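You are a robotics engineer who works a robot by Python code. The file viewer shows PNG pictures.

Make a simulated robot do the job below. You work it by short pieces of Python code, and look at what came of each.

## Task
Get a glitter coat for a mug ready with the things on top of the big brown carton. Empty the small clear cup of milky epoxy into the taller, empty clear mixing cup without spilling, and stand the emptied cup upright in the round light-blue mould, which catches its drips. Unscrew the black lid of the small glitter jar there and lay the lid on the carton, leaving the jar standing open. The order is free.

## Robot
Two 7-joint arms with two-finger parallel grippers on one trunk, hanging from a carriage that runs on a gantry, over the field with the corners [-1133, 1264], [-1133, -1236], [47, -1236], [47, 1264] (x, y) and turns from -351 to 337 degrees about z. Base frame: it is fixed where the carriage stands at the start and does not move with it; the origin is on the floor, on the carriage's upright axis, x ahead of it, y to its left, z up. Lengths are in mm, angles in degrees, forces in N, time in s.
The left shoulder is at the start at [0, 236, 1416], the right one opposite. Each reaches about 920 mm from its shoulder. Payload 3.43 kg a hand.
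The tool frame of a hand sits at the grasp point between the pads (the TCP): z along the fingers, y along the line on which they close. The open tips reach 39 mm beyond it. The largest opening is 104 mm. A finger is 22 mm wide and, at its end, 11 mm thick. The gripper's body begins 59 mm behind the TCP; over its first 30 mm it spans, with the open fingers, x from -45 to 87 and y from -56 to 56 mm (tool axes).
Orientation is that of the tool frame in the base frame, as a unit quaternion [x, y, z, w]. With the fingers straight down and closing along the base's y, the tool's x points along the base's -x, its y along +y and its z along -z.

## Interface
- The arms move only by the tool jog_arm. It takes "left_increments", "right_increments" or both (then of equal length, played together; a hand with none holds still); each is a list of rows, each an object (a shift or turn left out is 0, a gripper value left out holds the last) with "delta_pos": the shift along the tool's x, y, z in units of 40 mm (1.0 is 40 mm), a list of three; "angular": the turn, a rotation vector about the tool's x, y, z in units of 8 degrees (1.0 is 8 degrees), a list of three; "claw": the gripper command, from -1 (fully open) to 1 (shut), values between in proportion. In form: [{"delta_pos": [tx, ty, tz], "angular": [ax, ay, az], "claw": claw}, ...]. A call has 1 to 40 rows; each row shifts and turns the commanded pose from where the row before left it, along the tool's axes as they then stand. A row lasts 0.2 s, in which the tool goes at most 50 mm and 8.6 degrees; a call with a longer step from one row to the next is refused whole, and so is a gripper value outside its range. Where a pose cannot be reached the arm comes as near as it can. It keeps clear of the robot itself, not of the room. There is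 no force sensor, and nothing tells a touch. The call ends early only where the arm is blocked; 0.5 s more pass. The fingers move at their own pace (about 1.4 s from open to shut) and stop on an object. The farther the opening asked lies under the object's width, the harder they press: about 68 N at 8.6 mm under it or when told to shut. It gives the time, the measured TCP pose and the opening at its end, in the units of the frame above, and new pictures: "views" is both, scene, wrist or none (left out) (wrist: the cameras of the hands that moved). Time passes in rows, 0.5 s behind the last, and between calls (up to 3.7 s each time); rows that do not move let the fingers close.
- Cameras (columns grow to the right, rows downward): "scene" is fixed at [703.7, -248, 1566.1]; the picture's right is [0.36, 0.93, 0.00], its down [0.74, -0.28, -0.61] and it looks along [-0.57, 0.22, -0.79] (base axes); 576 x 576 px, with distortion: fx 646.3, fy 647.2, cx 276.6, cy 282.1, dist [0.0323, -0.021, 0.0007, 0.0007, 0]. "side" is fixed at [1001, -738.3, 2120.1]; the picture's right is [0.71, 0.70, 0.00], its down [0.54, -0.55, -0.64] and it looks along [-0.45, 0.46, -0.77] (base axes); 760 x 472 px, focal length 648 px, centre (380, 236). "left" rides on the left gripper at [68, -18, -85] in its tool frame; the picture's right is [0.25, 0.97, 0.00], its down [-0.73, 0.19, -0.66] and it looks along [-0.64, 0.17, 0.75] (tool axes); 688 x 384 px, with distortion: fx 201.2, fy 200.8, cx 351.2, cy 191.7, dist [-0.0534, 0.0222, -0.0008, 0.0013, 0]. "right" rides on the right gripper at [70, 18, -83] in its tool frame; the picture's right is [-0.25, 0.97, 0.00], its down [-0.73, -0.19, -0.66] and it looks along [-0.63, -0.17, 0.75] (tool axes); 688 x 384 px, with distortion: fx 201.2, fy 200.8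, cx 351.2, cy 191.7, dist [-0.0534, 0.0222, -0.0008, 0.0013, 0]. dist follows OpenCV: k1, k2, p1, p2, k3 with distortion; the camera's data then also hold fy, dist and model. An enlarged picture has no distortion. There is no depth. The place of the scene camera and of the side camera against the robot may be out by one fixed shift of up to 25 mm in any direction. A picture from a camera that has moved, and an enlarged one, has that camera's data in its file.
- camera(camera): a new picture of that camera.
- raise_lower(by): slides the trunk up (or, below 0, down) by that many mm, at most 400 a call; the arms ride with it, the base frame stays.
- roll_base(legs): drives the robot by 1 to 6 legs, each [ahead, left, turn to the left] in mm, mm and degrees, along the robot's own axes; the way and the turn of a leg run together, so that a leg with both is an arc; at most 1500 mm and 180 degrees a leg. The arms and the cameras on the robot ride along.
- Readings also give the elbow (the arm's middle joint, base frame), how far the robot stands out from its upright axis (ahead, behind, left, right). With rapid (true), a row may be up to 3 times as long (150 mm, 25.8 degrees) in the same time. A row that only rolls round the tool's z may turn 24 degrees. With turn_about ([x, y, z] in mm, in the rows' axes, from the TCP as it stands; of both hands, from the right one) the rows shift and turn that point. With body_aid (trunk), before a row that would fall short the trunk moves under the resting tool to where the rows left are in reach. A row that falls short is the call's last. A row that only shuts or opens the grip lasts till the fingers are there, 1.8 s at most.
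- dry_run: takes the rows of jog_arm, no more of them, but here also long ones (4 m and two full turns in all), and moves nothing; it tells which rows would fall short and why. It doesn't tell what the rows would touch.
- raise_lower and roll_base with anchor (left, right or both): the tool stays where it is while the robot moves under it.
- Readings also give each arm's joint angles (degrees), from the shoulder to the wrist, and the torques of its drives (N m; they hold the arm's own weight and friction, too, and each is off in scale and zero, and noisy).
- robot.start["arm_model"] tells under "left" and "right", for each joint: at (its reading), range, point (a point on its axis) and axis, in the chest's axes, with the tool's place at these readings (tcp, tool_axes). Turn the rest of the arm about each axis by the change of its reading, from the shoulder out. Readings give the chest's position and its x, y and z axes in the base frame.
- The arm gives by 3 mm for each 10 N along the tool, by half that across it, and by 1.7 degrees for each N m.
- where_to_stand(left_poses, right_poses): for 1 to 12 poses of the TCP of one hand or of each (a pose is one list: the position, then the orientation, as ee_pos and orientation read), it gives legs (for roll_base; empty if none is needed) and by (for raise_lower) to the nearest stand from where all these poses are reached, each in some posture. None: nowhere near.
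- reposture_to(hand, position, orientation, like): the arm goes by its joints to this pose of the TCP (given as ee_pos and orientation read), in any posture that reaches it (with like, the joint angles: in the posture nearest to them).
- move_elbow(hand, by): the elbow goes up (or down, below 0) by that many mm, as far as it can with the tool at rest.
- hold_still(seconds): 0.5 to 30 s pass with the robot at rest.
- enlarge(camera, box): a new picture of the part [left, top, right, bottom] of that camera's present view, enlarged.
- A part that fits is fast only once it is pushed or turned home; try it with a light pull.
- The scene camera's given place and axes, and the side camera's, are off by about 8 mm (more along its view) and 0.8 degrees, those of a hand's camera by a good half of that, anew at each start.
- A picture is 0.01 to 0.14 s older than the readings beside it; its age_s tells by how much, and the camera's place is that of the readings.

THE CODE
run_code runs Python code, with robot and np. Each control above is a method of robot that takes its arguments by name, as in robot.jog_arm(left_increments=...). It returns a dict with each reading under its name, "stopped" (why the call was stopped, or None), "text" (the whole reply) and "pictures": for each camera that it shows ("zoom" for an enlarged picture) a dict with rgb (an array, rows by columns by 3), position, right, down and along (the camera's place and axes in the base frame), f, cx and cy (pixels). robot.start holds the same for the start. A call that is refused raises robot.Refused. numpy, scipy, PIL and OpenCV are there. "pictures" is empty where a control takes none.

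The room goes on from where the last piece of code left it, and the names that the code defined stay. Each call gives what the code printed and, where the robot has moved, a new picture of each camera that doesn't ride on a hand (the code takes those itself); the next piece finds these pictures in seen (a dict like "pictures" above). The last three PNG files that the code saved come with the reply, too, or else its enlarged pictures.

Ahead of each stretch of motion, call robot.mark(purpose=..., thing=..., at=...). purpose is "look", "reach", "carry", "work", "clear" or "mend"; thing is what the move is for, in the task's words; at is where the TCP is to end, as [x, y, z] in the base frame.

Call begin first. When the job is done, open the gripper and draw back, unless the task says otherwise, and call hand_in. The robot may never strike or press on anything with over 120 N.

Request:
begin()

```text
The code runs in /workdir/runs/start0.
t: 0.0
left_ee_pos: [475.3, 7.3, 1088.1]
left_orientation: [0.0, 1.0, 0.0, 0.0]
left_grip_width: 104.2
left_joint angles: [-25.6, 14.6, 27.1, 75.7, 108.4, 161.1, 134.0]
left_joint torques: [0.02, 16.82, 16.03, 9.85, 0.03, -0.05, -0.09]
left_elbow: [158.1, 160.5, 1162.3]
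right_ee_pos: [386.5, -278.1, 1151.1]
right_orientation: [0.001, 1.0, 0.0, 0.001]
right_grip_width: 104.0
right_joint angles: [6.2, -42.4, 92.4, 68.1, 105.8, 163.9, 99.6]
right_joint torques: [-0.89, 8.41, 16.89, 8.72, -0.11, 0.07, 0.08]
right_elbow: [36.5, -238.8, 1225.2]
trunk travel left (down, up): [-589.0, 51.0]
robot x, y, heading: [-2.7, -1.3, -0.2]
stands out: [540.0, 187.0, 330.0, 344.0]
chest position: [0.4, -0.2, 1415.6]
chest axes: [[1.0, 0.0, 0.0], [0.0, 1.0, 0.0], [0.0, 0.0, 1.0]]
at 0 s; pictures: scene, side
```

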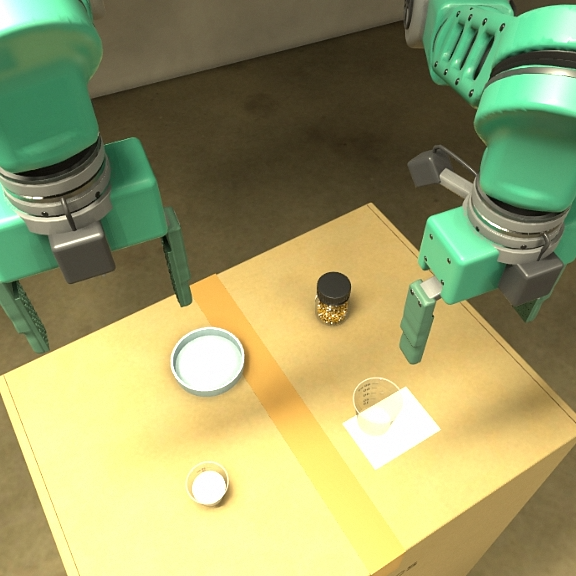

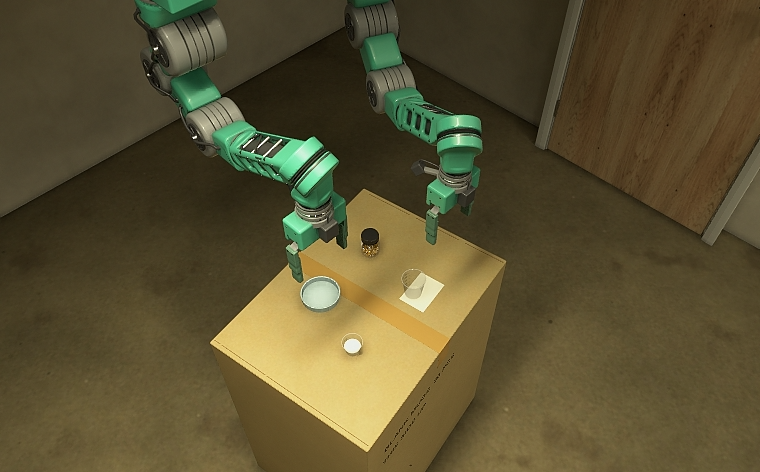

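```python
import json
from PIL import Image
print({k:(v if k not in('pictures',) else list(v.keys())) for k,v in robot.start.items() if k!='text'})
P={}
for c in ['left','right','scene','side']:
    r=robot.camera(camera=c)
    P[c]=r['pictures'][c]
    print(c,{k:v for k,v in P[c].items() if k!='rgb'})
Image.fromarray(P['left']['rgb']).resize((1376,768),Image.LANCZOS).save('l.png')
Image.fromarray(P['right']['rgb']).resize((1376,768),Image.LANCZOS).save('r.png')
```

```text
{'stopped': None, 't': 0.0, 'left_ee_pos': [475.3, 7.3, 1088.1], 'left_orientation': [0.0, 1.0, 0.0, 0.0], 'left_grip_width': 104.2, 'left_joint angles': [-25.6, 14.6, 27.1, 75.7, 108.4, 161.1, 134.0], 'left_joint torques': [0.02, 16.82, 16.03, 9.85, 0.03, -0.05, -0.09], 'left_elbow': [158.1, 160.5, 1162.3], 'right_ee_pos': [386.5, -278.1, 1151.1], 'right_orientation': [0.001, 1.0, 0.0, 0.001], 'right_grip_width': 104.0, 'right_joint angles': [6.2, -42.4, 92.4, 68.1, 105.8, 163.9, 99.6], 'right_joint torques': [-0.89, 8.41, 16.89, 8.72, -0.11, 0.07, 0.08], 'right_elbow': [36.5, -238.8, 1225.2], 'trunk travel left (down, up)': [-589.0, 51.0], 'robot x, y, heading': [-2.7, -1.3, -0.2], 'stands out': [540.0, 187.0, 330.0, 344.0], 'chest position': [0.4, -0.2, 1415.6], 'chest axes': [[1.0, 0.0, 0.0], [0.0, 1.0, 0.0], [0.0, 0.0, 1.0]], 'pictures': ['scene', 'right', 'left', 'side'], 'arm_model': {'left': {'at': [-25.57, 14.56, 27.11, 75.67, 108.41, 161.1, 133.98], 'range': [[-107.0, 107.0], [-66.0, 124.0], [-26.0, 95.0], [2.0, 147.0], [-164.0, 164.0], [-164.0, 164.0], [-172.0, 172.0]], 'point': [[0.0, 235.9, 102.8], [0.0, 235.9, 0.0], [36.7, 218.4, -156.5], [158.9, 159.8, -252.3], [271.0, 106.2, -230.3], [476.2, 8.0, -112.7], [476.2, 8.0, -182.7]], 'axis': [[0.0, 0.0, 1.0], [-0.4317, -0.902, 0.0], [-0.4317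, -0.902, 0.0], [-0.4317, -0.902, 0.0], [-0.8013, 0.3835, -0.4593], [-0.6231, 0.6013, 0.5001], [0.0, 0.0, 1.0]], 'slides': [False, False, False, False, False, False, False], 'tcp': [476.2, 8.0, -327.2], 'tool_axes': [[-1.0, 0.0, 0.0], [0.0, 1.0, 0.0], [0.0, 0.0, -1.0]]}, 'right': {'at': [6.17, -42.38, 92.4, 68.08, 105.76, 163.87, 99.63], 'range': [[-107.0, 107.0], [-66.0, 124.0], [-26.0, 95.0], [2.0, 147.0], [-164.0, 164.0], [-164.0, 164.0], [-172.0, 172.0]], 'point': [[0.0, -235.9, 102.8], [0.0, -235.9, 0.0], [-108.4, -224.2, -119.4], [38.8, -240.1, -194.6], [162.1, -253.4, -170.9], [386.6, -277.7, -50.2], [386.7, -277.8, -120.2]], 'axis': [[0.0, 0.0, -1.0], [-0.1074, -0.9942, 0.0], [-0.1074, -0.9942, 0.0], [-0.1074, -0.9942, 0.0], [0.877, -0.0948, 0.4711], [0.8542, 0.1443, -0.4995], [0.001, -0.0011, -1.0]], 'slides': [False, False, False, False, False, False, False], 'tcp': [386.9, -277.9, -264.7], 'tool_axes': [[-1.0, 0.0, -0.001], [0.0, 1.0, -0.0011], [0.001, -0.0011, -1.0]]}}}
left {'position': array([ 407.8,   -9.3, 1174.7]), 'right': array([-2.547e-01,  9.670e-01, -1.000e-04]), 'down': array([0.7292, 0.1921, 0.6567]), 'along': array([ 0.6351,  0.1671, -0.7541]), 'f': 201.2, 'cx': 351.2, 'cy': 191.7, 'fy': 200.8, 'dist': array([-0.0534,  0.0222, -0.0008,  0.0013,  0.    ]), 'model': 'radial', 'age_s': 0.052}
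right {'position': array([ 317.5, -259.4, 1234.6]), 'right': array([0.2529, 0.9675, 0.0012]), 'down': array([ 0.7283, -0.1912,  0.6582]), 'along': array([ 0.6369, -0.1655, -0.7529]), 'f': 201.2, 'cx': 351.2, 'cy': 191.7, 'fy': 200.8, 'dist': array([-0.0534,  0.0222, -0.0008,  0.0013,  0.    ]), 'model': 'radial', 'age_s': 0.021}
scene {'position': array([ 703.7, -248. , 1566.1]), 'right': array([0.3584, 0.9336, 0.    ]), 'down': array([ 0.7395, -0.2839, -0.6104]), 'along': array([-0.5698,  0.2188, -0.7921]), 'f': 646.3, 'cx': 276.6, 'cy': 282.1, 'fy': 647.2, 'dist': array([ 0.0323, -0.021 ,  0.0007,  0.0007,  0.    ]), 'model': 'radial', 'age_s': 0.038}
side {'position': array([1001. , -738.3, 2120.1]), 'right': array([0.7139, 0.7003, 0.    ]), 'down': array([ 0.5363, -0.5467, -0.643 ]), 'along': array([-0.4503,  0.459 , -0.7659]), 'f': 648.4, 'cx': 380.0, 'cy': 236.0, 'age_s': 0.034}
at 0 s; pictures: l.png, r.png
```

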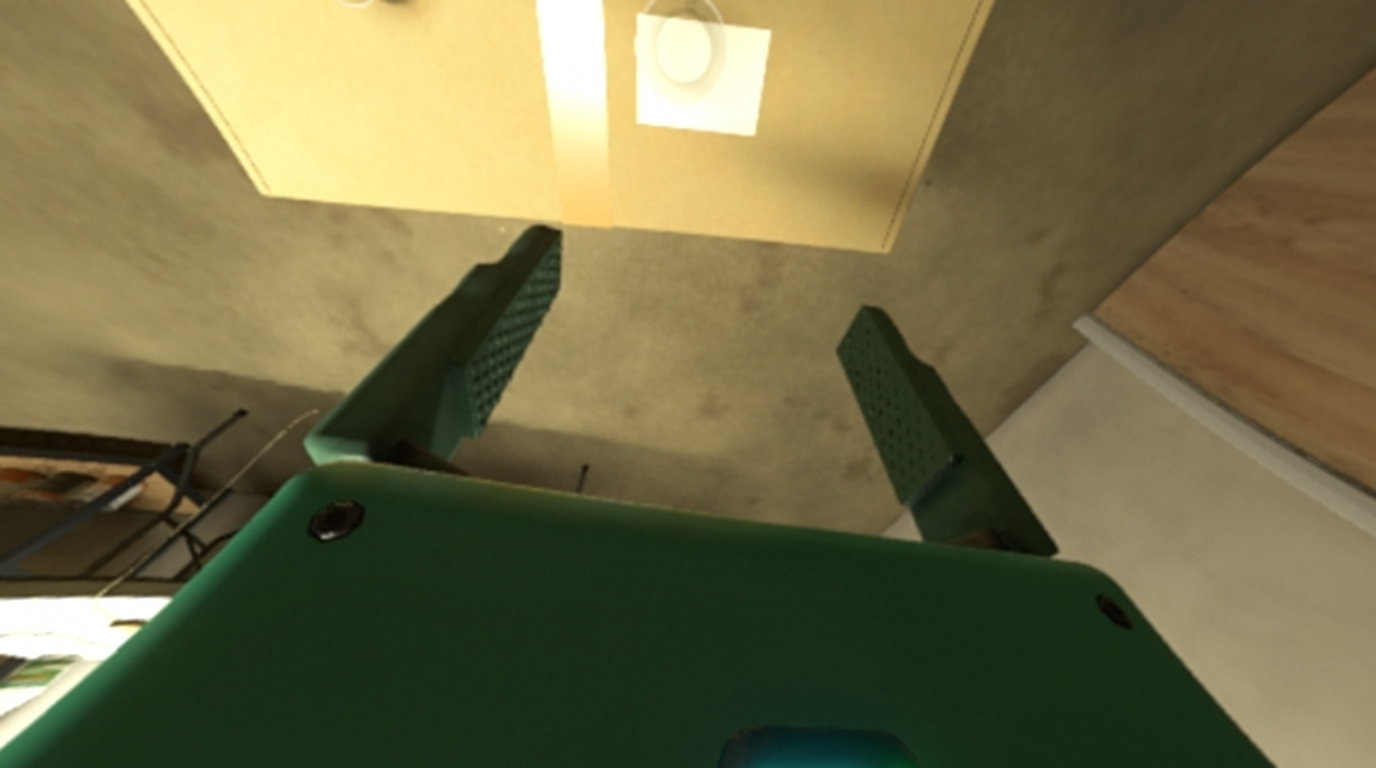

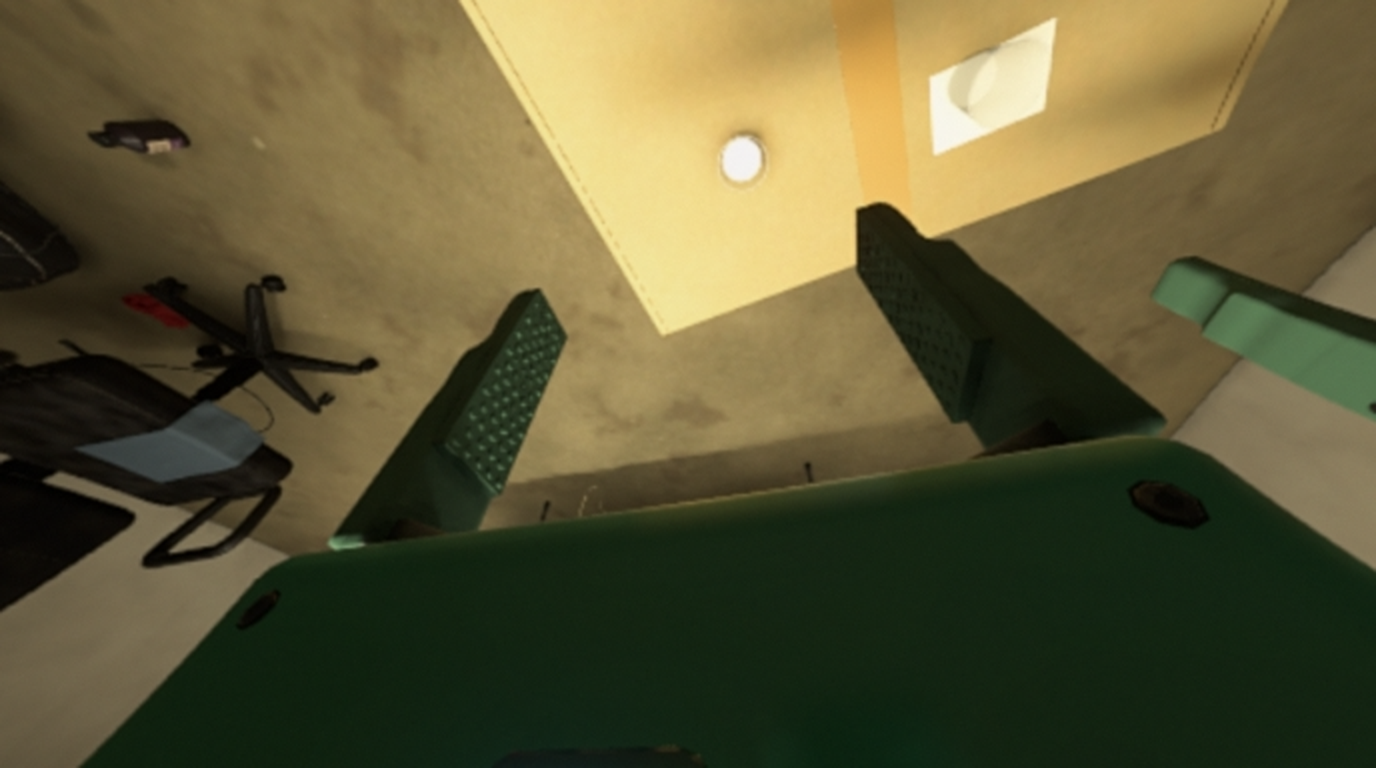

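```python
Z={}
def zoom(cam,box,name):
    r=robot.enlarge(camera=cam,box=box)
    z=r['pictures']['zoom']; Z[name]=z
    Image.fromarray(z['rgb']).save(name+'.png')
    print(name,z['rgb'].shape,{k:v for k,v in z.items() if k!='rgb'})
    return z
zoom('scene',[285,255,381,351],'s_jar');zoom('scene',[335,365,447,477],'s_mix');zoom('scene',[160,436,256,532],'s_cup');
```

```text
s_jar (576, 576, 3) {'position': array([ 703.7, -248. , 1566.1]), 'right': array([0.3584, 0.9336, 0.    ]), 'down': array([ 0.7395, -0.2839, -0.6104]), 'along': array([-0.5698,  0.2188, -0.7921]), 'f': 3882.7, 'cx': -50.7, 'cy': 162.7, 'age_s': 0.038}
s_mix (576, 576, 3) {'position': array([ 703.7, -248. , 1566.1]), 'right': array([0.3584, 0.9336, 0.    ]), 'down': array([ 0.7395, -0.2839, -0.6104]), 'along': array([-0.5698,  0.2188, -0.7921]), 'f': 3332.2, 'cx': -299.7, 'cy': -424.6, 'age_s': 0.038}
s_cup (576, 576, 3) {'position': array([ 703.7, -248. , 1566.1]), 'right': array([0.3584, 0.9336, 0.    ]), 'down': array([ 0.7395, -0.2839, -0.6104]), 'along': array([-0.5698,  0.2188, -0.7921]), 'f': 3889.5, 'cx': 699.8, 'cy': -920.3, 'age_s': 0.038}
at 0 s; pictures: s_jar.png, s_mix.png, s_cup.png
```

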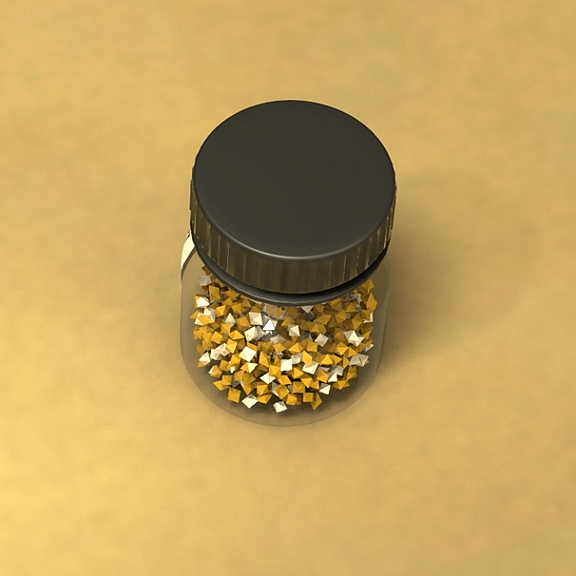

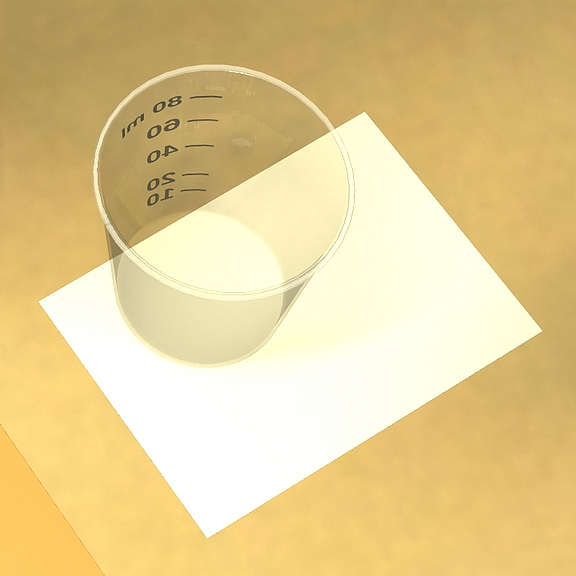

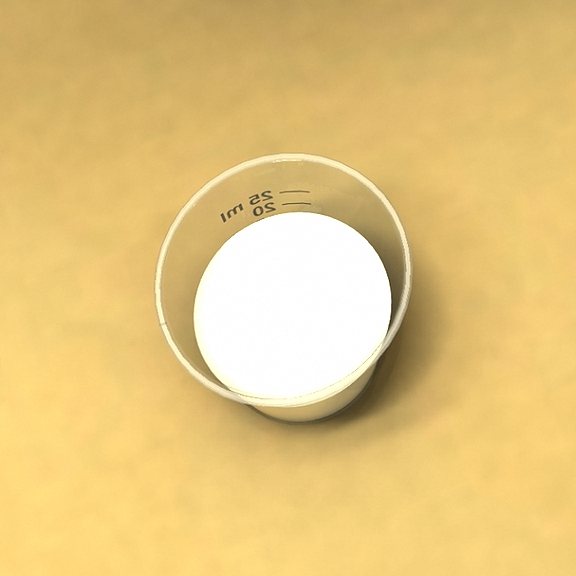

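```python
zoom('scene',[160,312,256,408],'s_mould');zoom('side',[340,215,460,320],'d_jar');zoom('side',[285,262,385,362],'d_cup');
```

```text
s_mould (576, 576, 3) {'position': array([ 703.7, -248. , 1566.1]), 'right': array([0.3584, 0.9336, 0.    ]), 'down': array([ 0.7395, -0.2839, -0.6104]), 'along': array([-0.5698,  0.2188, -0.7921]), 'f': 3882.7, 'cx': 699.6, 'cy': -178.9, 'age_s': 0.038}
d_jar (472, 760, 3) {'position': array([1001. , -738.3, 2120.1]), 'right': array([0.7139, 0.7003, 0.    ]), 'down': array([ 0.5363, -0.5467, -0.643 ]), 'along': array([-0.4503,  0.459 , -0.7659]), 'f': 2914.7, 'cx': 290.1, 'cy': 94.4, 'age_s': 0.034}
d_cup (472, 760, 3) {'position': array([1001. , -738.3, 2120.1]), 'right': array([0.7139, 0.7003, 0.    ]), 'down': array([ 0.5363, -0.5467, -0.643 ]), 'along': array([-0.4503,  0.459 , -0.7659]), 'f': 3060.5, 'cx': 592.4, 'cy': -122.7, 'age_s': 0.034}
at 0 s; pictures: s_mould.png, d_jar.png, d_cup.png
```

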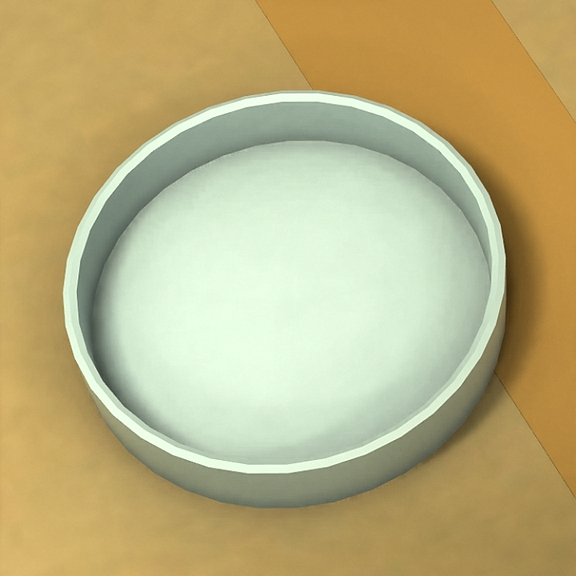

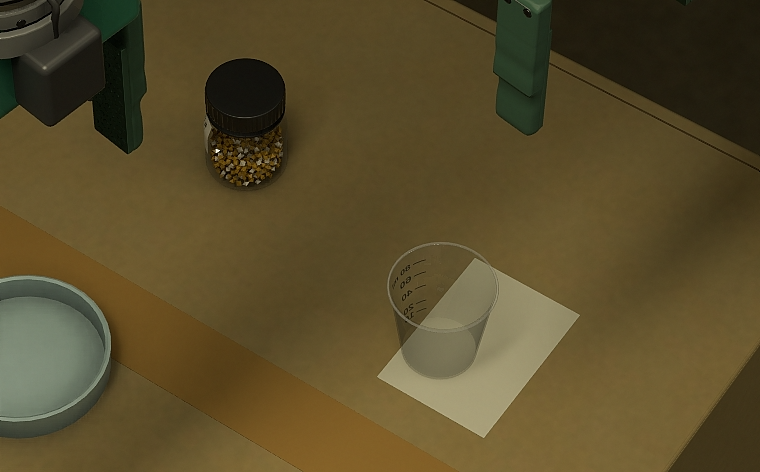

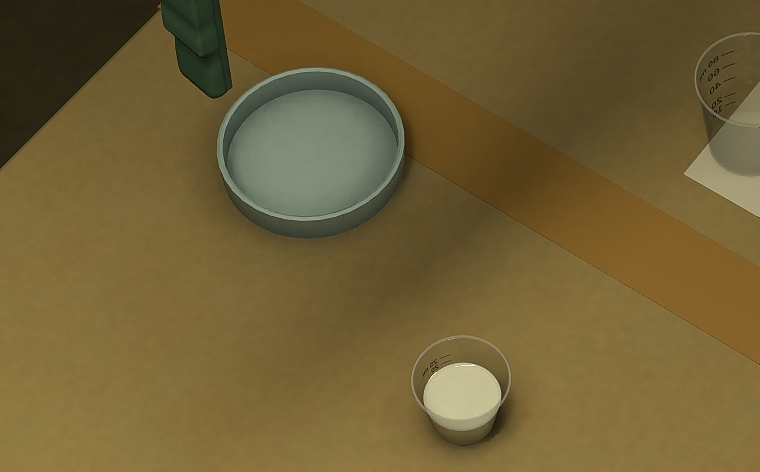

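```python
zoom('left',[290,0,410,80],'l_paper');zoom('right',[440,0,560,90],'r_paper');zoom('right',[335,55,405,105],'r_cup');
```

```text
l_paper (382, 688, 3) {'position': array([ 407.8,   -9.3, 1174.7]), 'right': array([-2.547e-01,  9.670e-01, -1.000e-04]), 'down': array([0.7292, 0.1921, 0.6567]), 'along': array([ 0.6351,  0.1671, -0.7541]), 'f': 907.8, 'cx': 350.9, 'cy': 893.9, 'age_s': 0.052}
r_paper (382, 688, 3) {'position': array([ 317.5, -259.4, 1234.6]), 'right': array([0.2529, 0.9675, 0.0012]), 'down': array([ 0.7283, -0.1912,  0.6582]), 'along': array([ 0.6369, -0.1655, -0.7529]), 'f': 817.5, 'cx': -275.1, 'cy': 803.4, 'age_s': 0.021}
r_cup (382, 688, 3) {'position': array([ 317.5, -259.4, 1234.6]), 'right': array([0.2529, 0.9675, 0.0012]), 'down': array([ 0.7283, -0.1912,  0.6582]), 'along': array([ 0.6369, -0.1655, -0.7529]), 'f': 1472.4, 'cx': 204.1, 'cy': 1023.0, 'age_s': 0.021}
at 0 s; pictures: l_paper.png, r_paper.png, r_cup.png
```

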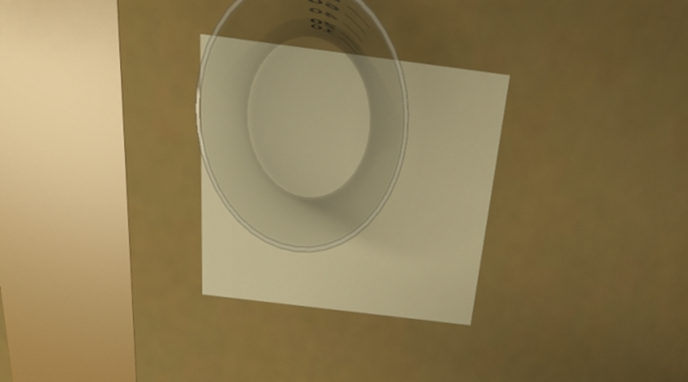

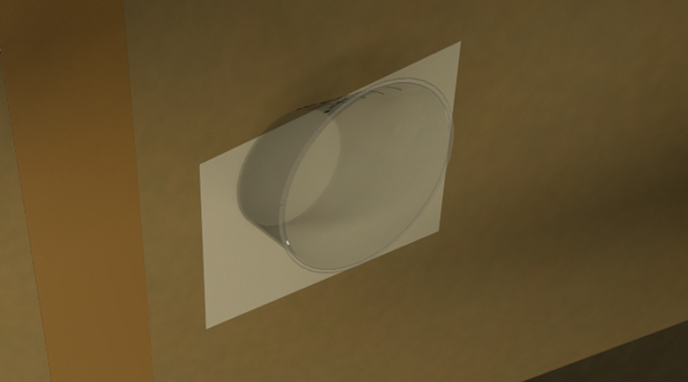

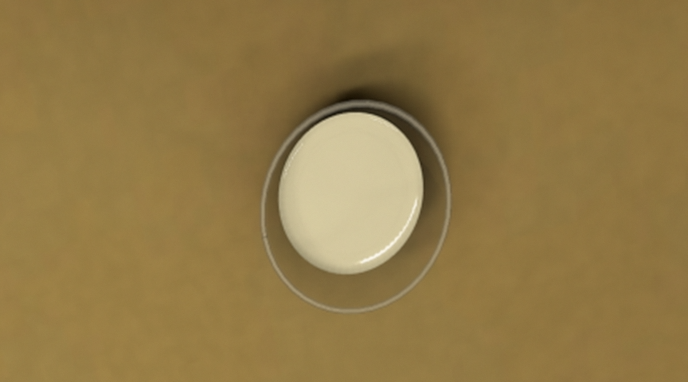

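```python
import cv2
from scipy.spatial.transform import Rotation as Rot
from scipy.optimize import least_squares
np.set_printoptions(precision=2,suppress=True,linewidth=160)
def camR(c): 
    M=np.array([c['right'],c['down'],c['along']],float).T
    u,s,vt=np.linalg.svd(M); return u@vt
def rayc(c,uv):
    fy=c.get('fy',c['f'])
    if 'dist' in c:
        K=np.array([[c['f'],0,c['cx']],[0,fy,c['cy']],[0,0,1.]])
        p=cv2.undistortPointsIter(np.array([[uv]],float),K,np.array(c['dist'],float),None,None,(3,100,1e-9))[0,0]
    else: p=((uv[0]-c['cx'])/c['f'],(uv[1]-c['cy'])/fy)
    return np.array([p[0],p[1],1.])
def ray(c,uv):
    d=camR(c)@rayc(c,uv); return np.array(c['position'],float),d/np.linalg.norm(d)
def proj(c,X):
    X=np.atleast_2d(X); q=(X-np.array(c['position']))@camR(c)
    x=q[:,0]/q[:,2];y=q[:,1]/q[:,2]
    if 'dist' in c:
        k1,k2,p1,p2,k3=c['dist'];r2=x*x+y*y;f=1+k1*r2+k2*r2**2+k3*r2**3
        x,y=x*f+2*p1*x*y+p2*(r2+2*x*x),y*f+p1*(r2+2*y*y)+2*p2*x*y
    return np.stack([c['f']*x+c['cx'],c.get('fy',c['f'])*y+c['cy']],1)
def tri(obs):
    A=np.zeros((3,3));b=np.zeros(3);rs=[ray(c,uv) for c,uv in obs]
    for o,d in rs:
        M=np.eye(3)-np.outer(d,d);A+=M;b+=M@o
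    X=np.linalg.solve(A,b)
    return X,np.array([np.linalg.norm((np.eye(3)-np.outer(d,d))@(X-o)) for o,d in rs])
def onz(c,uv,z):
    o,d=ray(c,uv);return o+d*(z-o[2])/d[2]
paper={'A':dict(s_mix=(38.5,301.5),d_jar=None,l_paper=(200.5,34),r_paper=(199.5,164.5)),
 'B':dict(s_mix=(365.5,112),d_jar=(474.5,258),l_paper=(510,75),r_paper=(461.5,40.5)),
 'C':dict(s_mix=(542.5,330.5),d_jar=(580,315.5),l_paper=(471,325),r_paper=(438.5,231.5)),
 'D':dict(s_mix=(207.5,538),d_jar=(484,437.5),l_paper=(202.5,294),r_paper=(206,329.5))}
paper['A']['d_jar']=(377.5,376.5)
for k,v in paper.items():
    print(k,'all',*tri([(Z[n],uv) for n,uv in v.items()]))
    print('   hands',*tri([(Z[n],uv) for n,uv in v.items() if n[0] in 'lr']))
    print('   fixed',*tri([(Z[n],uv) for n,uv in v.items() if n[0] in 'sd']))
print('cup',tri([(Z['s_cup'],(283,279)),(Z['d_cup'],(461.5,378)),(Z['r_cup'],(356,206))]))
print('cup',tri([(Z['s_cup'],(283,279)),(Z['r_cup'],(356,206))]))
print('mix',tri([(Z['s_mix'],(224,183)),(Z['d_jar'],(443,287)),(Z['r_paper'],(366,175)),(Z['l_paper'],(302,112))]))
print('lid',tri([(Z['s_jar'],(293,179)),(Z['d_jar'],(245.5,89))]))
print('mould',tri([(Z['s_mould'],(285,282)),(Z['d_cup'],(311,144))]))
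```

```text
A all [397.25 -54.36 792.89] [16.37  0.59  7.65 14.13]
   hands [400.16 -59.77 768.53] [3.85 3.85]
   fixed [366.18 -19.54 726.45] [0.37 0.37]
B all [381.46  43.24 793.02] [19.66  0.99  9.51 14.31]
   hands [384.07  41.23 768.23] [3.6 3.6]
   fixed [328.5  108.34 683.48] [0.64 0.64]
C all [449.71  55.05 791.96] [20.25  0.96  8.9  14.93]
   hands [454.91  52.65 767.88] [3.43 3.43]
   fixed [405.98 121.56 683.51] [2.19 2.19]
D all [465.31 -42.73 791.69] [17.09  0.88  6.88 14.69]
   hands [470.74 -48.53 768.55] [3.75 3.75]
   fixed [439.91  -6.45 725.24] [1.92 1.92]
cup (array([ 414.34, -233.53,  820.73]), array([ 9.25,  1.79, 10.96]))
cup (array([ 413.91, -234.29,  818.41]), array([10.08, 10.08]))
mix (array([407.28, -16.22, 847.5 ]), array([16.94,  1.31, 13.72,  7.94]))
lid (array([203.74,  33.67, 812.69]), array([6.24, 6.24]))
mould (array([ 231.21, -170.32,  776.4 ]), array([2.38, 2.38]))
at 0 s; pictures: none, as the robot has not moved
```

```python
def toolR(q): return Rot.from_quat(q).as_matrix()
S0=robot.start
def tipcorners(S,h):
    p=np.array(S[h+'_ee_pos']);R=toolR(S[h+'_orientation']);w=S[h+'_grip_width']/2
    return {(sx,sy,o):p+R@np.array([11*sx,sy*(w+11*o),39]) for sx in(-1,1) for sy in(-1,1) for o in(0,1)}
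zoom('scene',[365,275,461,371],'s_lf');zoom('scene',[130,220,226,316],'s_rf2');zoom('scene',[0,270,96,366],'s_rf1');
for n,h in [('s_lf','left'),('s_rf2','right'),('s_rf1','right')]:
    print(n,{k:proj(Z[n],v)[0].round(0).tolist() for k,v in tipcorners(S0,h).items()})
```

```text
s_lf (576, 576, 3) {'position': array([ 703.7, -248. , 1566.1]), 'right': array([0.36, 0.93, 0.  ]), 'down': array([ 0.74, -0.28, -0.61]), 'along': array([-0.57,  0.22, -0.79]), 'f': 3889.5, 'cx': -530.7, 'cy': 42.5, 'age_s': 0.038}
s_rf2 (576, 576, 3) {'position': array([ 703.7, -248. , 1566.1]), 'right': array([0.36, 0.93, 0.  ]), 'down': array([ 0.74, -0.28, -0.61]), 'along': array([-0.57,  0.22, -0.79]), 'f': 3882.7, 'cx': 879.7, 'cy': 372.5, 'age_s': 0.038}
s_rf1 (576, 576, 3) {'position': array([ 703.7, -248. , 1566.1]), 'right': array([0.36, 0.93, 0.  ]), 'down': array([ 0.74, -0.28, -0.61]), 'along': array([-0.57,  0.22, -0.79]), 'f': 3892.9, 'cx': 1660.1, 'cy': 72.7, 'age_s': 0.038}
s_lf {(-1, -1, 0): [222.0, 696.0], (-1, -1, 1): [155.0, 720.0], (-1, 1, 0): [823.0, 480.0], (-1, 1, 1): [884.0, 458.0], (1, -1, 0): [154.0, 575.0], (1, -1, 1): [89.0, 598.0], (1, 1, 0): [745.0, 368.0], (1, 1, 1): [805.0, 347.0]}
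s_rf2 {(-1, -1, 0): [-523.0, 929.0], (-1, -1, 1): [-607.0, 955.0], (-1, 1, 0): [236.0, 694.0], (-1, 1, 1): [313.0, 670.0], (1, -1, 0): [-547.0, 796.0], (1, -1, 1): [-629.0, 821.0], (1, 1, 0): [196.0, 572.0], (1, 1, 1): [271.0, 549.0]}
s_rf1 {(-1, -1, 0): [254.0, 631.0], (-1, -1, 1): [170.0, 657.0], (-1, 1, 0): [1015.0, 395.0], (-1, 1, 1): [1092.0, 371.0], (1, -1, 0): [230.0, 498.0], (1, -1, 1): [147.0, 523.0], (1, 1, 0): [974.0, 273.0], (1, 1, 1): [1050.0, 250.0]}
at 0 s; pictures: s_lf.png, s_rf2.png, s_rf1.png
```

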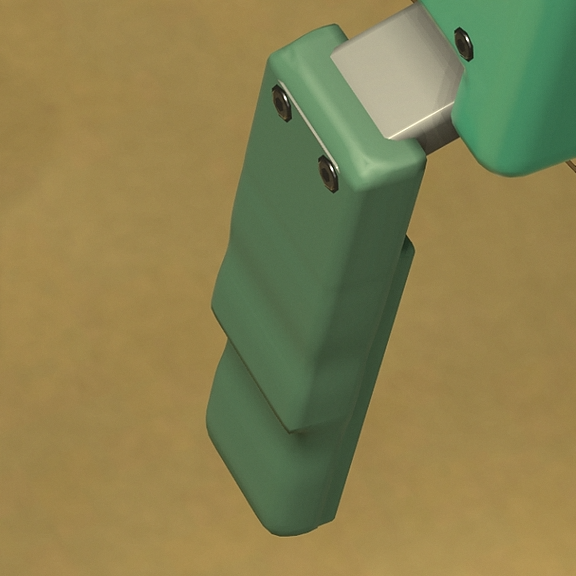

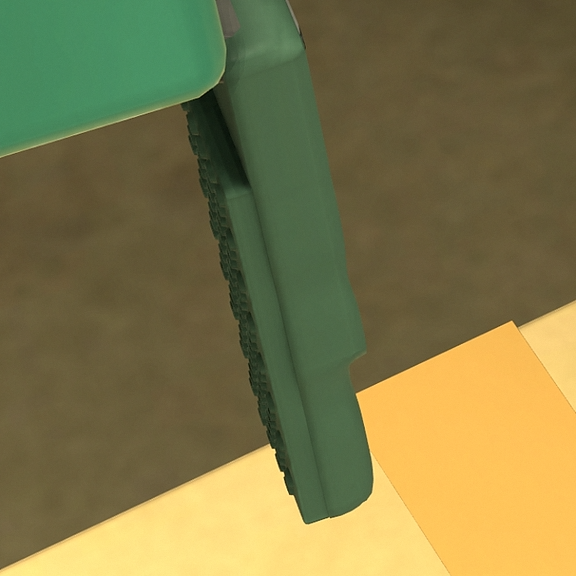

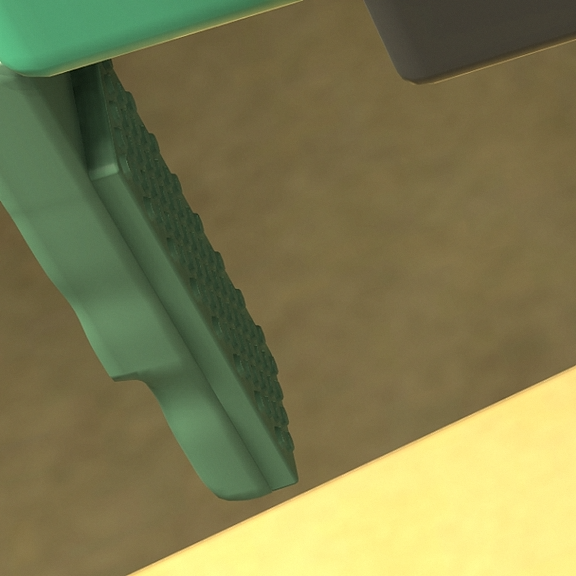

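```python
zoom('side',[275,215,365,290],'d_rf');zoom('side',[410,180,490,255],'d_lf');zoom('scene',[490,240,576,336],'s_lf2')
for n,h in [('d_rf','right'),('d_lf','left'),('s_lf2','left')]:
    print(n,{k:proj(Z[n],v)[0].round(0).tolist() for k,v in tipcorners(S0,h).items()})
```

```text
d_rf (472, 760, 3) {'position': array([1001. , -738.3, 2120.1]), 'right': array([0.71, 0.7 , 0.  ]), 'down': array([ 0.54, -0.55, -0.64]), 'along': array([-0.45,  0.46, -0.77]), 'f': 4080.6, 'cx': 757.6, 'cy': 132.2, 'age_s': 0.034}
d_lf (472, 760, 3) {'position': array([1001. , -738.3, 2120.1]), 'right': array([0.71, 0.7 , 0.  ]), 'down': array([ 0.54, -0.55, -0.64]), 'along': array([-0.45,  0.46, -0.77]), 'f': 4080.6, 'cx': -60.5, 'cy': 352.4, 'age_s': 0.034}
s_lf2 (576, 576, 3) {'position': array([ 703.7, -248. , 1566.1]), 'right': array([0.36, 0.93, 0.  ]), 'down': array([ 0.74, -0.28, -0.61]), 'along': array([-0.57,  0.22, -0.79]), 'f': 3899.7, 'cx': -1235.1, 'cy': 252.9, 'age_s': 0.038}
d_rf {(-1, -1, 0): [277.0, 468.0], (-1, -1, 1): [249.0, 489.0], (-1, 1, 0): [528.0, 274.0], (-1, 1, 1): [553.0, 255.0], (1, -1, 0): [229.0, 426.0], (1, -1, 1): [202.0, 447.0], (1, 1, 0): [480.0, 236.0], (1, 1, 1): [505.0, 217.0]}
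d_lf {(-1, -1, 0): [292.0, 452.0], (-1, -1, 1): [270.0, 470.0], (-1, 1, 0): [490.0, 285.0], (-1, 1, 1): [510.0, 268.0], (1, -1, 0): [243.0, 416.0], (1, -1, 1): [221.0, 435.0], (1, 1, 0): [441.0, 251.0], (1, 1, 1): [461.0, 235.0]}
s_lf2 {(-1, -1, 0): [-481.0, 908.0], (-1, -1, 1): [-547.0, 932.0], (-1, 1, 0): [122.0, 691.0], (-1, 1, 1): [183.0, 669.0], (1, -1, 0): [-549.0, 787.0], (1, -1, 1): [-614.0, 810.0], (1, 1, 0): [44.0, 579.0], (1, 1, 1): [104.0, 558.0]}
at 0 s; pictures: d_rf.png, d_lf.png, s_lf2.png
```

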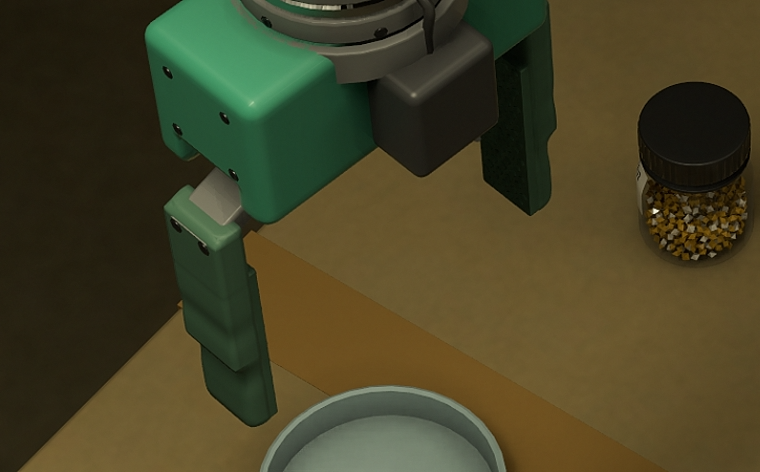

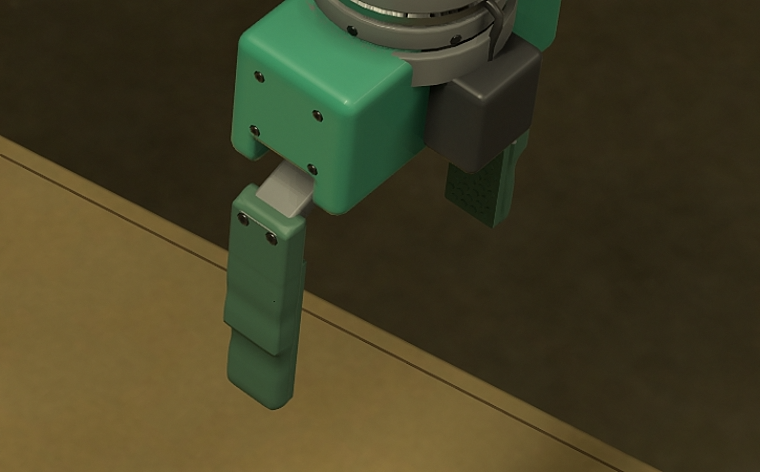

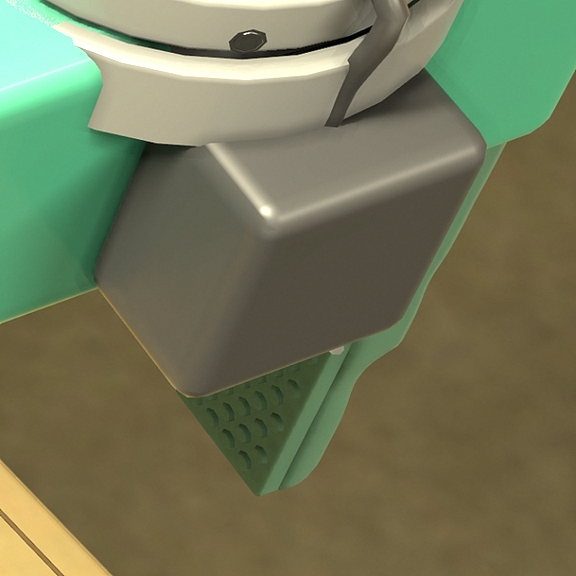

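```python
zoom('left',[230,100,480,240],'l_tips');zoom('right',[225,85,475,225],'r_tips')
for n,h in [('l_tips','left'),('r_tips','right')]:
    print(n,{k:proj(Z[n],v)[0].round(0).tolist() for k,v in tipcorners(S0,h).items()})
```

```text
l_tips (382, 688, 3) {'position': array([ 407.8,   -9.3, 1174.7]), 'right': array([-0.25,  0.97, -0.  ]), 'down': array([0.73, 0.19, 0.66]), 'along': array([ 0.64,  0.17, -0.75]), 'f': 535.2, 'cx': 334.4, 'cy': 250.4, 'age_s': 0.052}
r_tips (382, 688, 3) {'position': array([ 317.5, -259.4, 1234.6]), 'right': array([0.25, 0.97, 0.  ]), 'down': array([ 0.73, -0.19,  0.66]), 'along': array([ 0.64, -0.17, -0.75]), 'f': 533.7, 'cx': 348.4, 'cy': 291.5, 'age_s': 0.021}
l_tips {(-1, -1, 0): [125.0, 127.0], (-1, -1, 1): [80.0, 117.0], (-1, 1, 0): [494.0, 209.0], (-1, 1, 1): [528.0, 217.0], (1, -1, 0): [125.0, 44.0], (1, -1, 1): [76.0, 32.0], (1, 1, 0): [531.0, 145.0], (1, 1, 1): [568.0, 154.0]}
r_tips {(-1, -1, 0): [182.0, 261.0], (-1, -1, 1): [147.0, 268.0], (-1, 1, 0): [551.0, 181.0], (-1, 1, 1): [596.0, 171.0], (1, -1, 0): [144.0, 197.0], (1, -1, 1): [107.0, 206.0], (1, 1, 0): [550.0, 99.0], (1, 1, 1): [600.0, 87.0]}
at 0 s; pictures: l_tips.png, r_tips.png
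```

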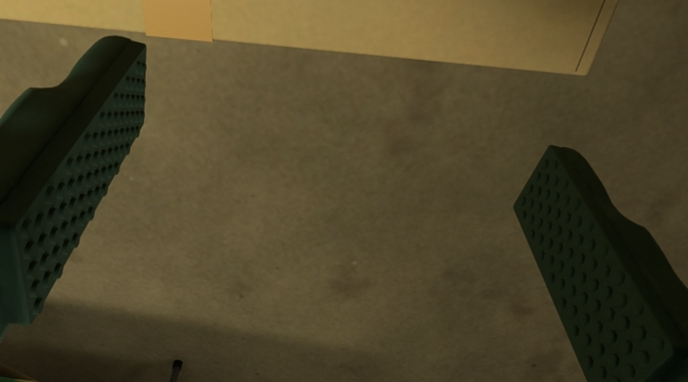

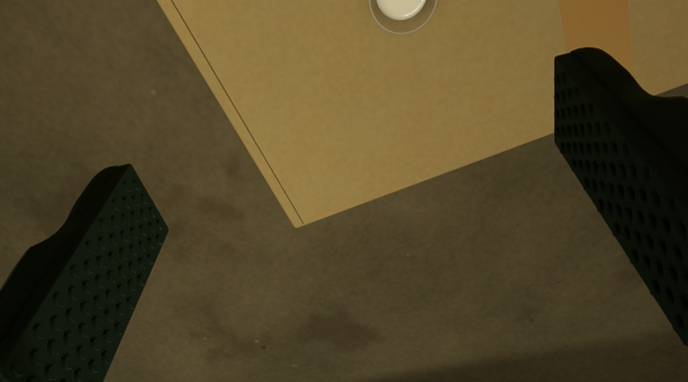

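```python
def multi(items,name,size=380):
    ims=[]
    for cam,box,n in items:
        z=robot.enlarge(camera=cam,box=box)['pictures']['zoom'];Z[n]=z
        ims.append(z['rgb'])
    return ims
def montage(items,name,cols=2):
    ims=multi(items,name)
    H=max(i.shape[0] for i in ims);W=max(i.shape[1] for i in ims)
    rows=(len(ims)+cols-1)//cols
    M=np.zeros((H*rows,W*cols,3),np.uint8)
    for k,i in enumerate(ims):
        M[(k//cols)*H:(k//cols)*H+i.shape[0],(k%cols)*W:(k%cols)*W+i.shape[1]]=i
    Image.fromarray(M).save(name+'.png');print(name,H,W)
montage([('scene',[325,160,421,256],'s_c1'),('scene',[0,330,96,426],'s_c2'),('scene',[335,480,431,576],'s_t'),('scene',[480,380,576,476],'s_c3')],'m1')
montage([('side',[310,160,430,235],'d_c1'),('side',[170,305,290,380],'d_c2'),('side',[420,225,540,300],'d_c3'),('side',[310,395,430,470],'d_c4')],'m2')
montage([('side',[380,305,500,380],'d_t'),('left',[90,60,190,116],'l_c4'),('right',[560,30,660,86],'r_c3')],'m3')
```

```text
m1 576 576
m2 472 760
m3 472 760
at 0 s; pictures: m1.png, m2.png, m3.png
```

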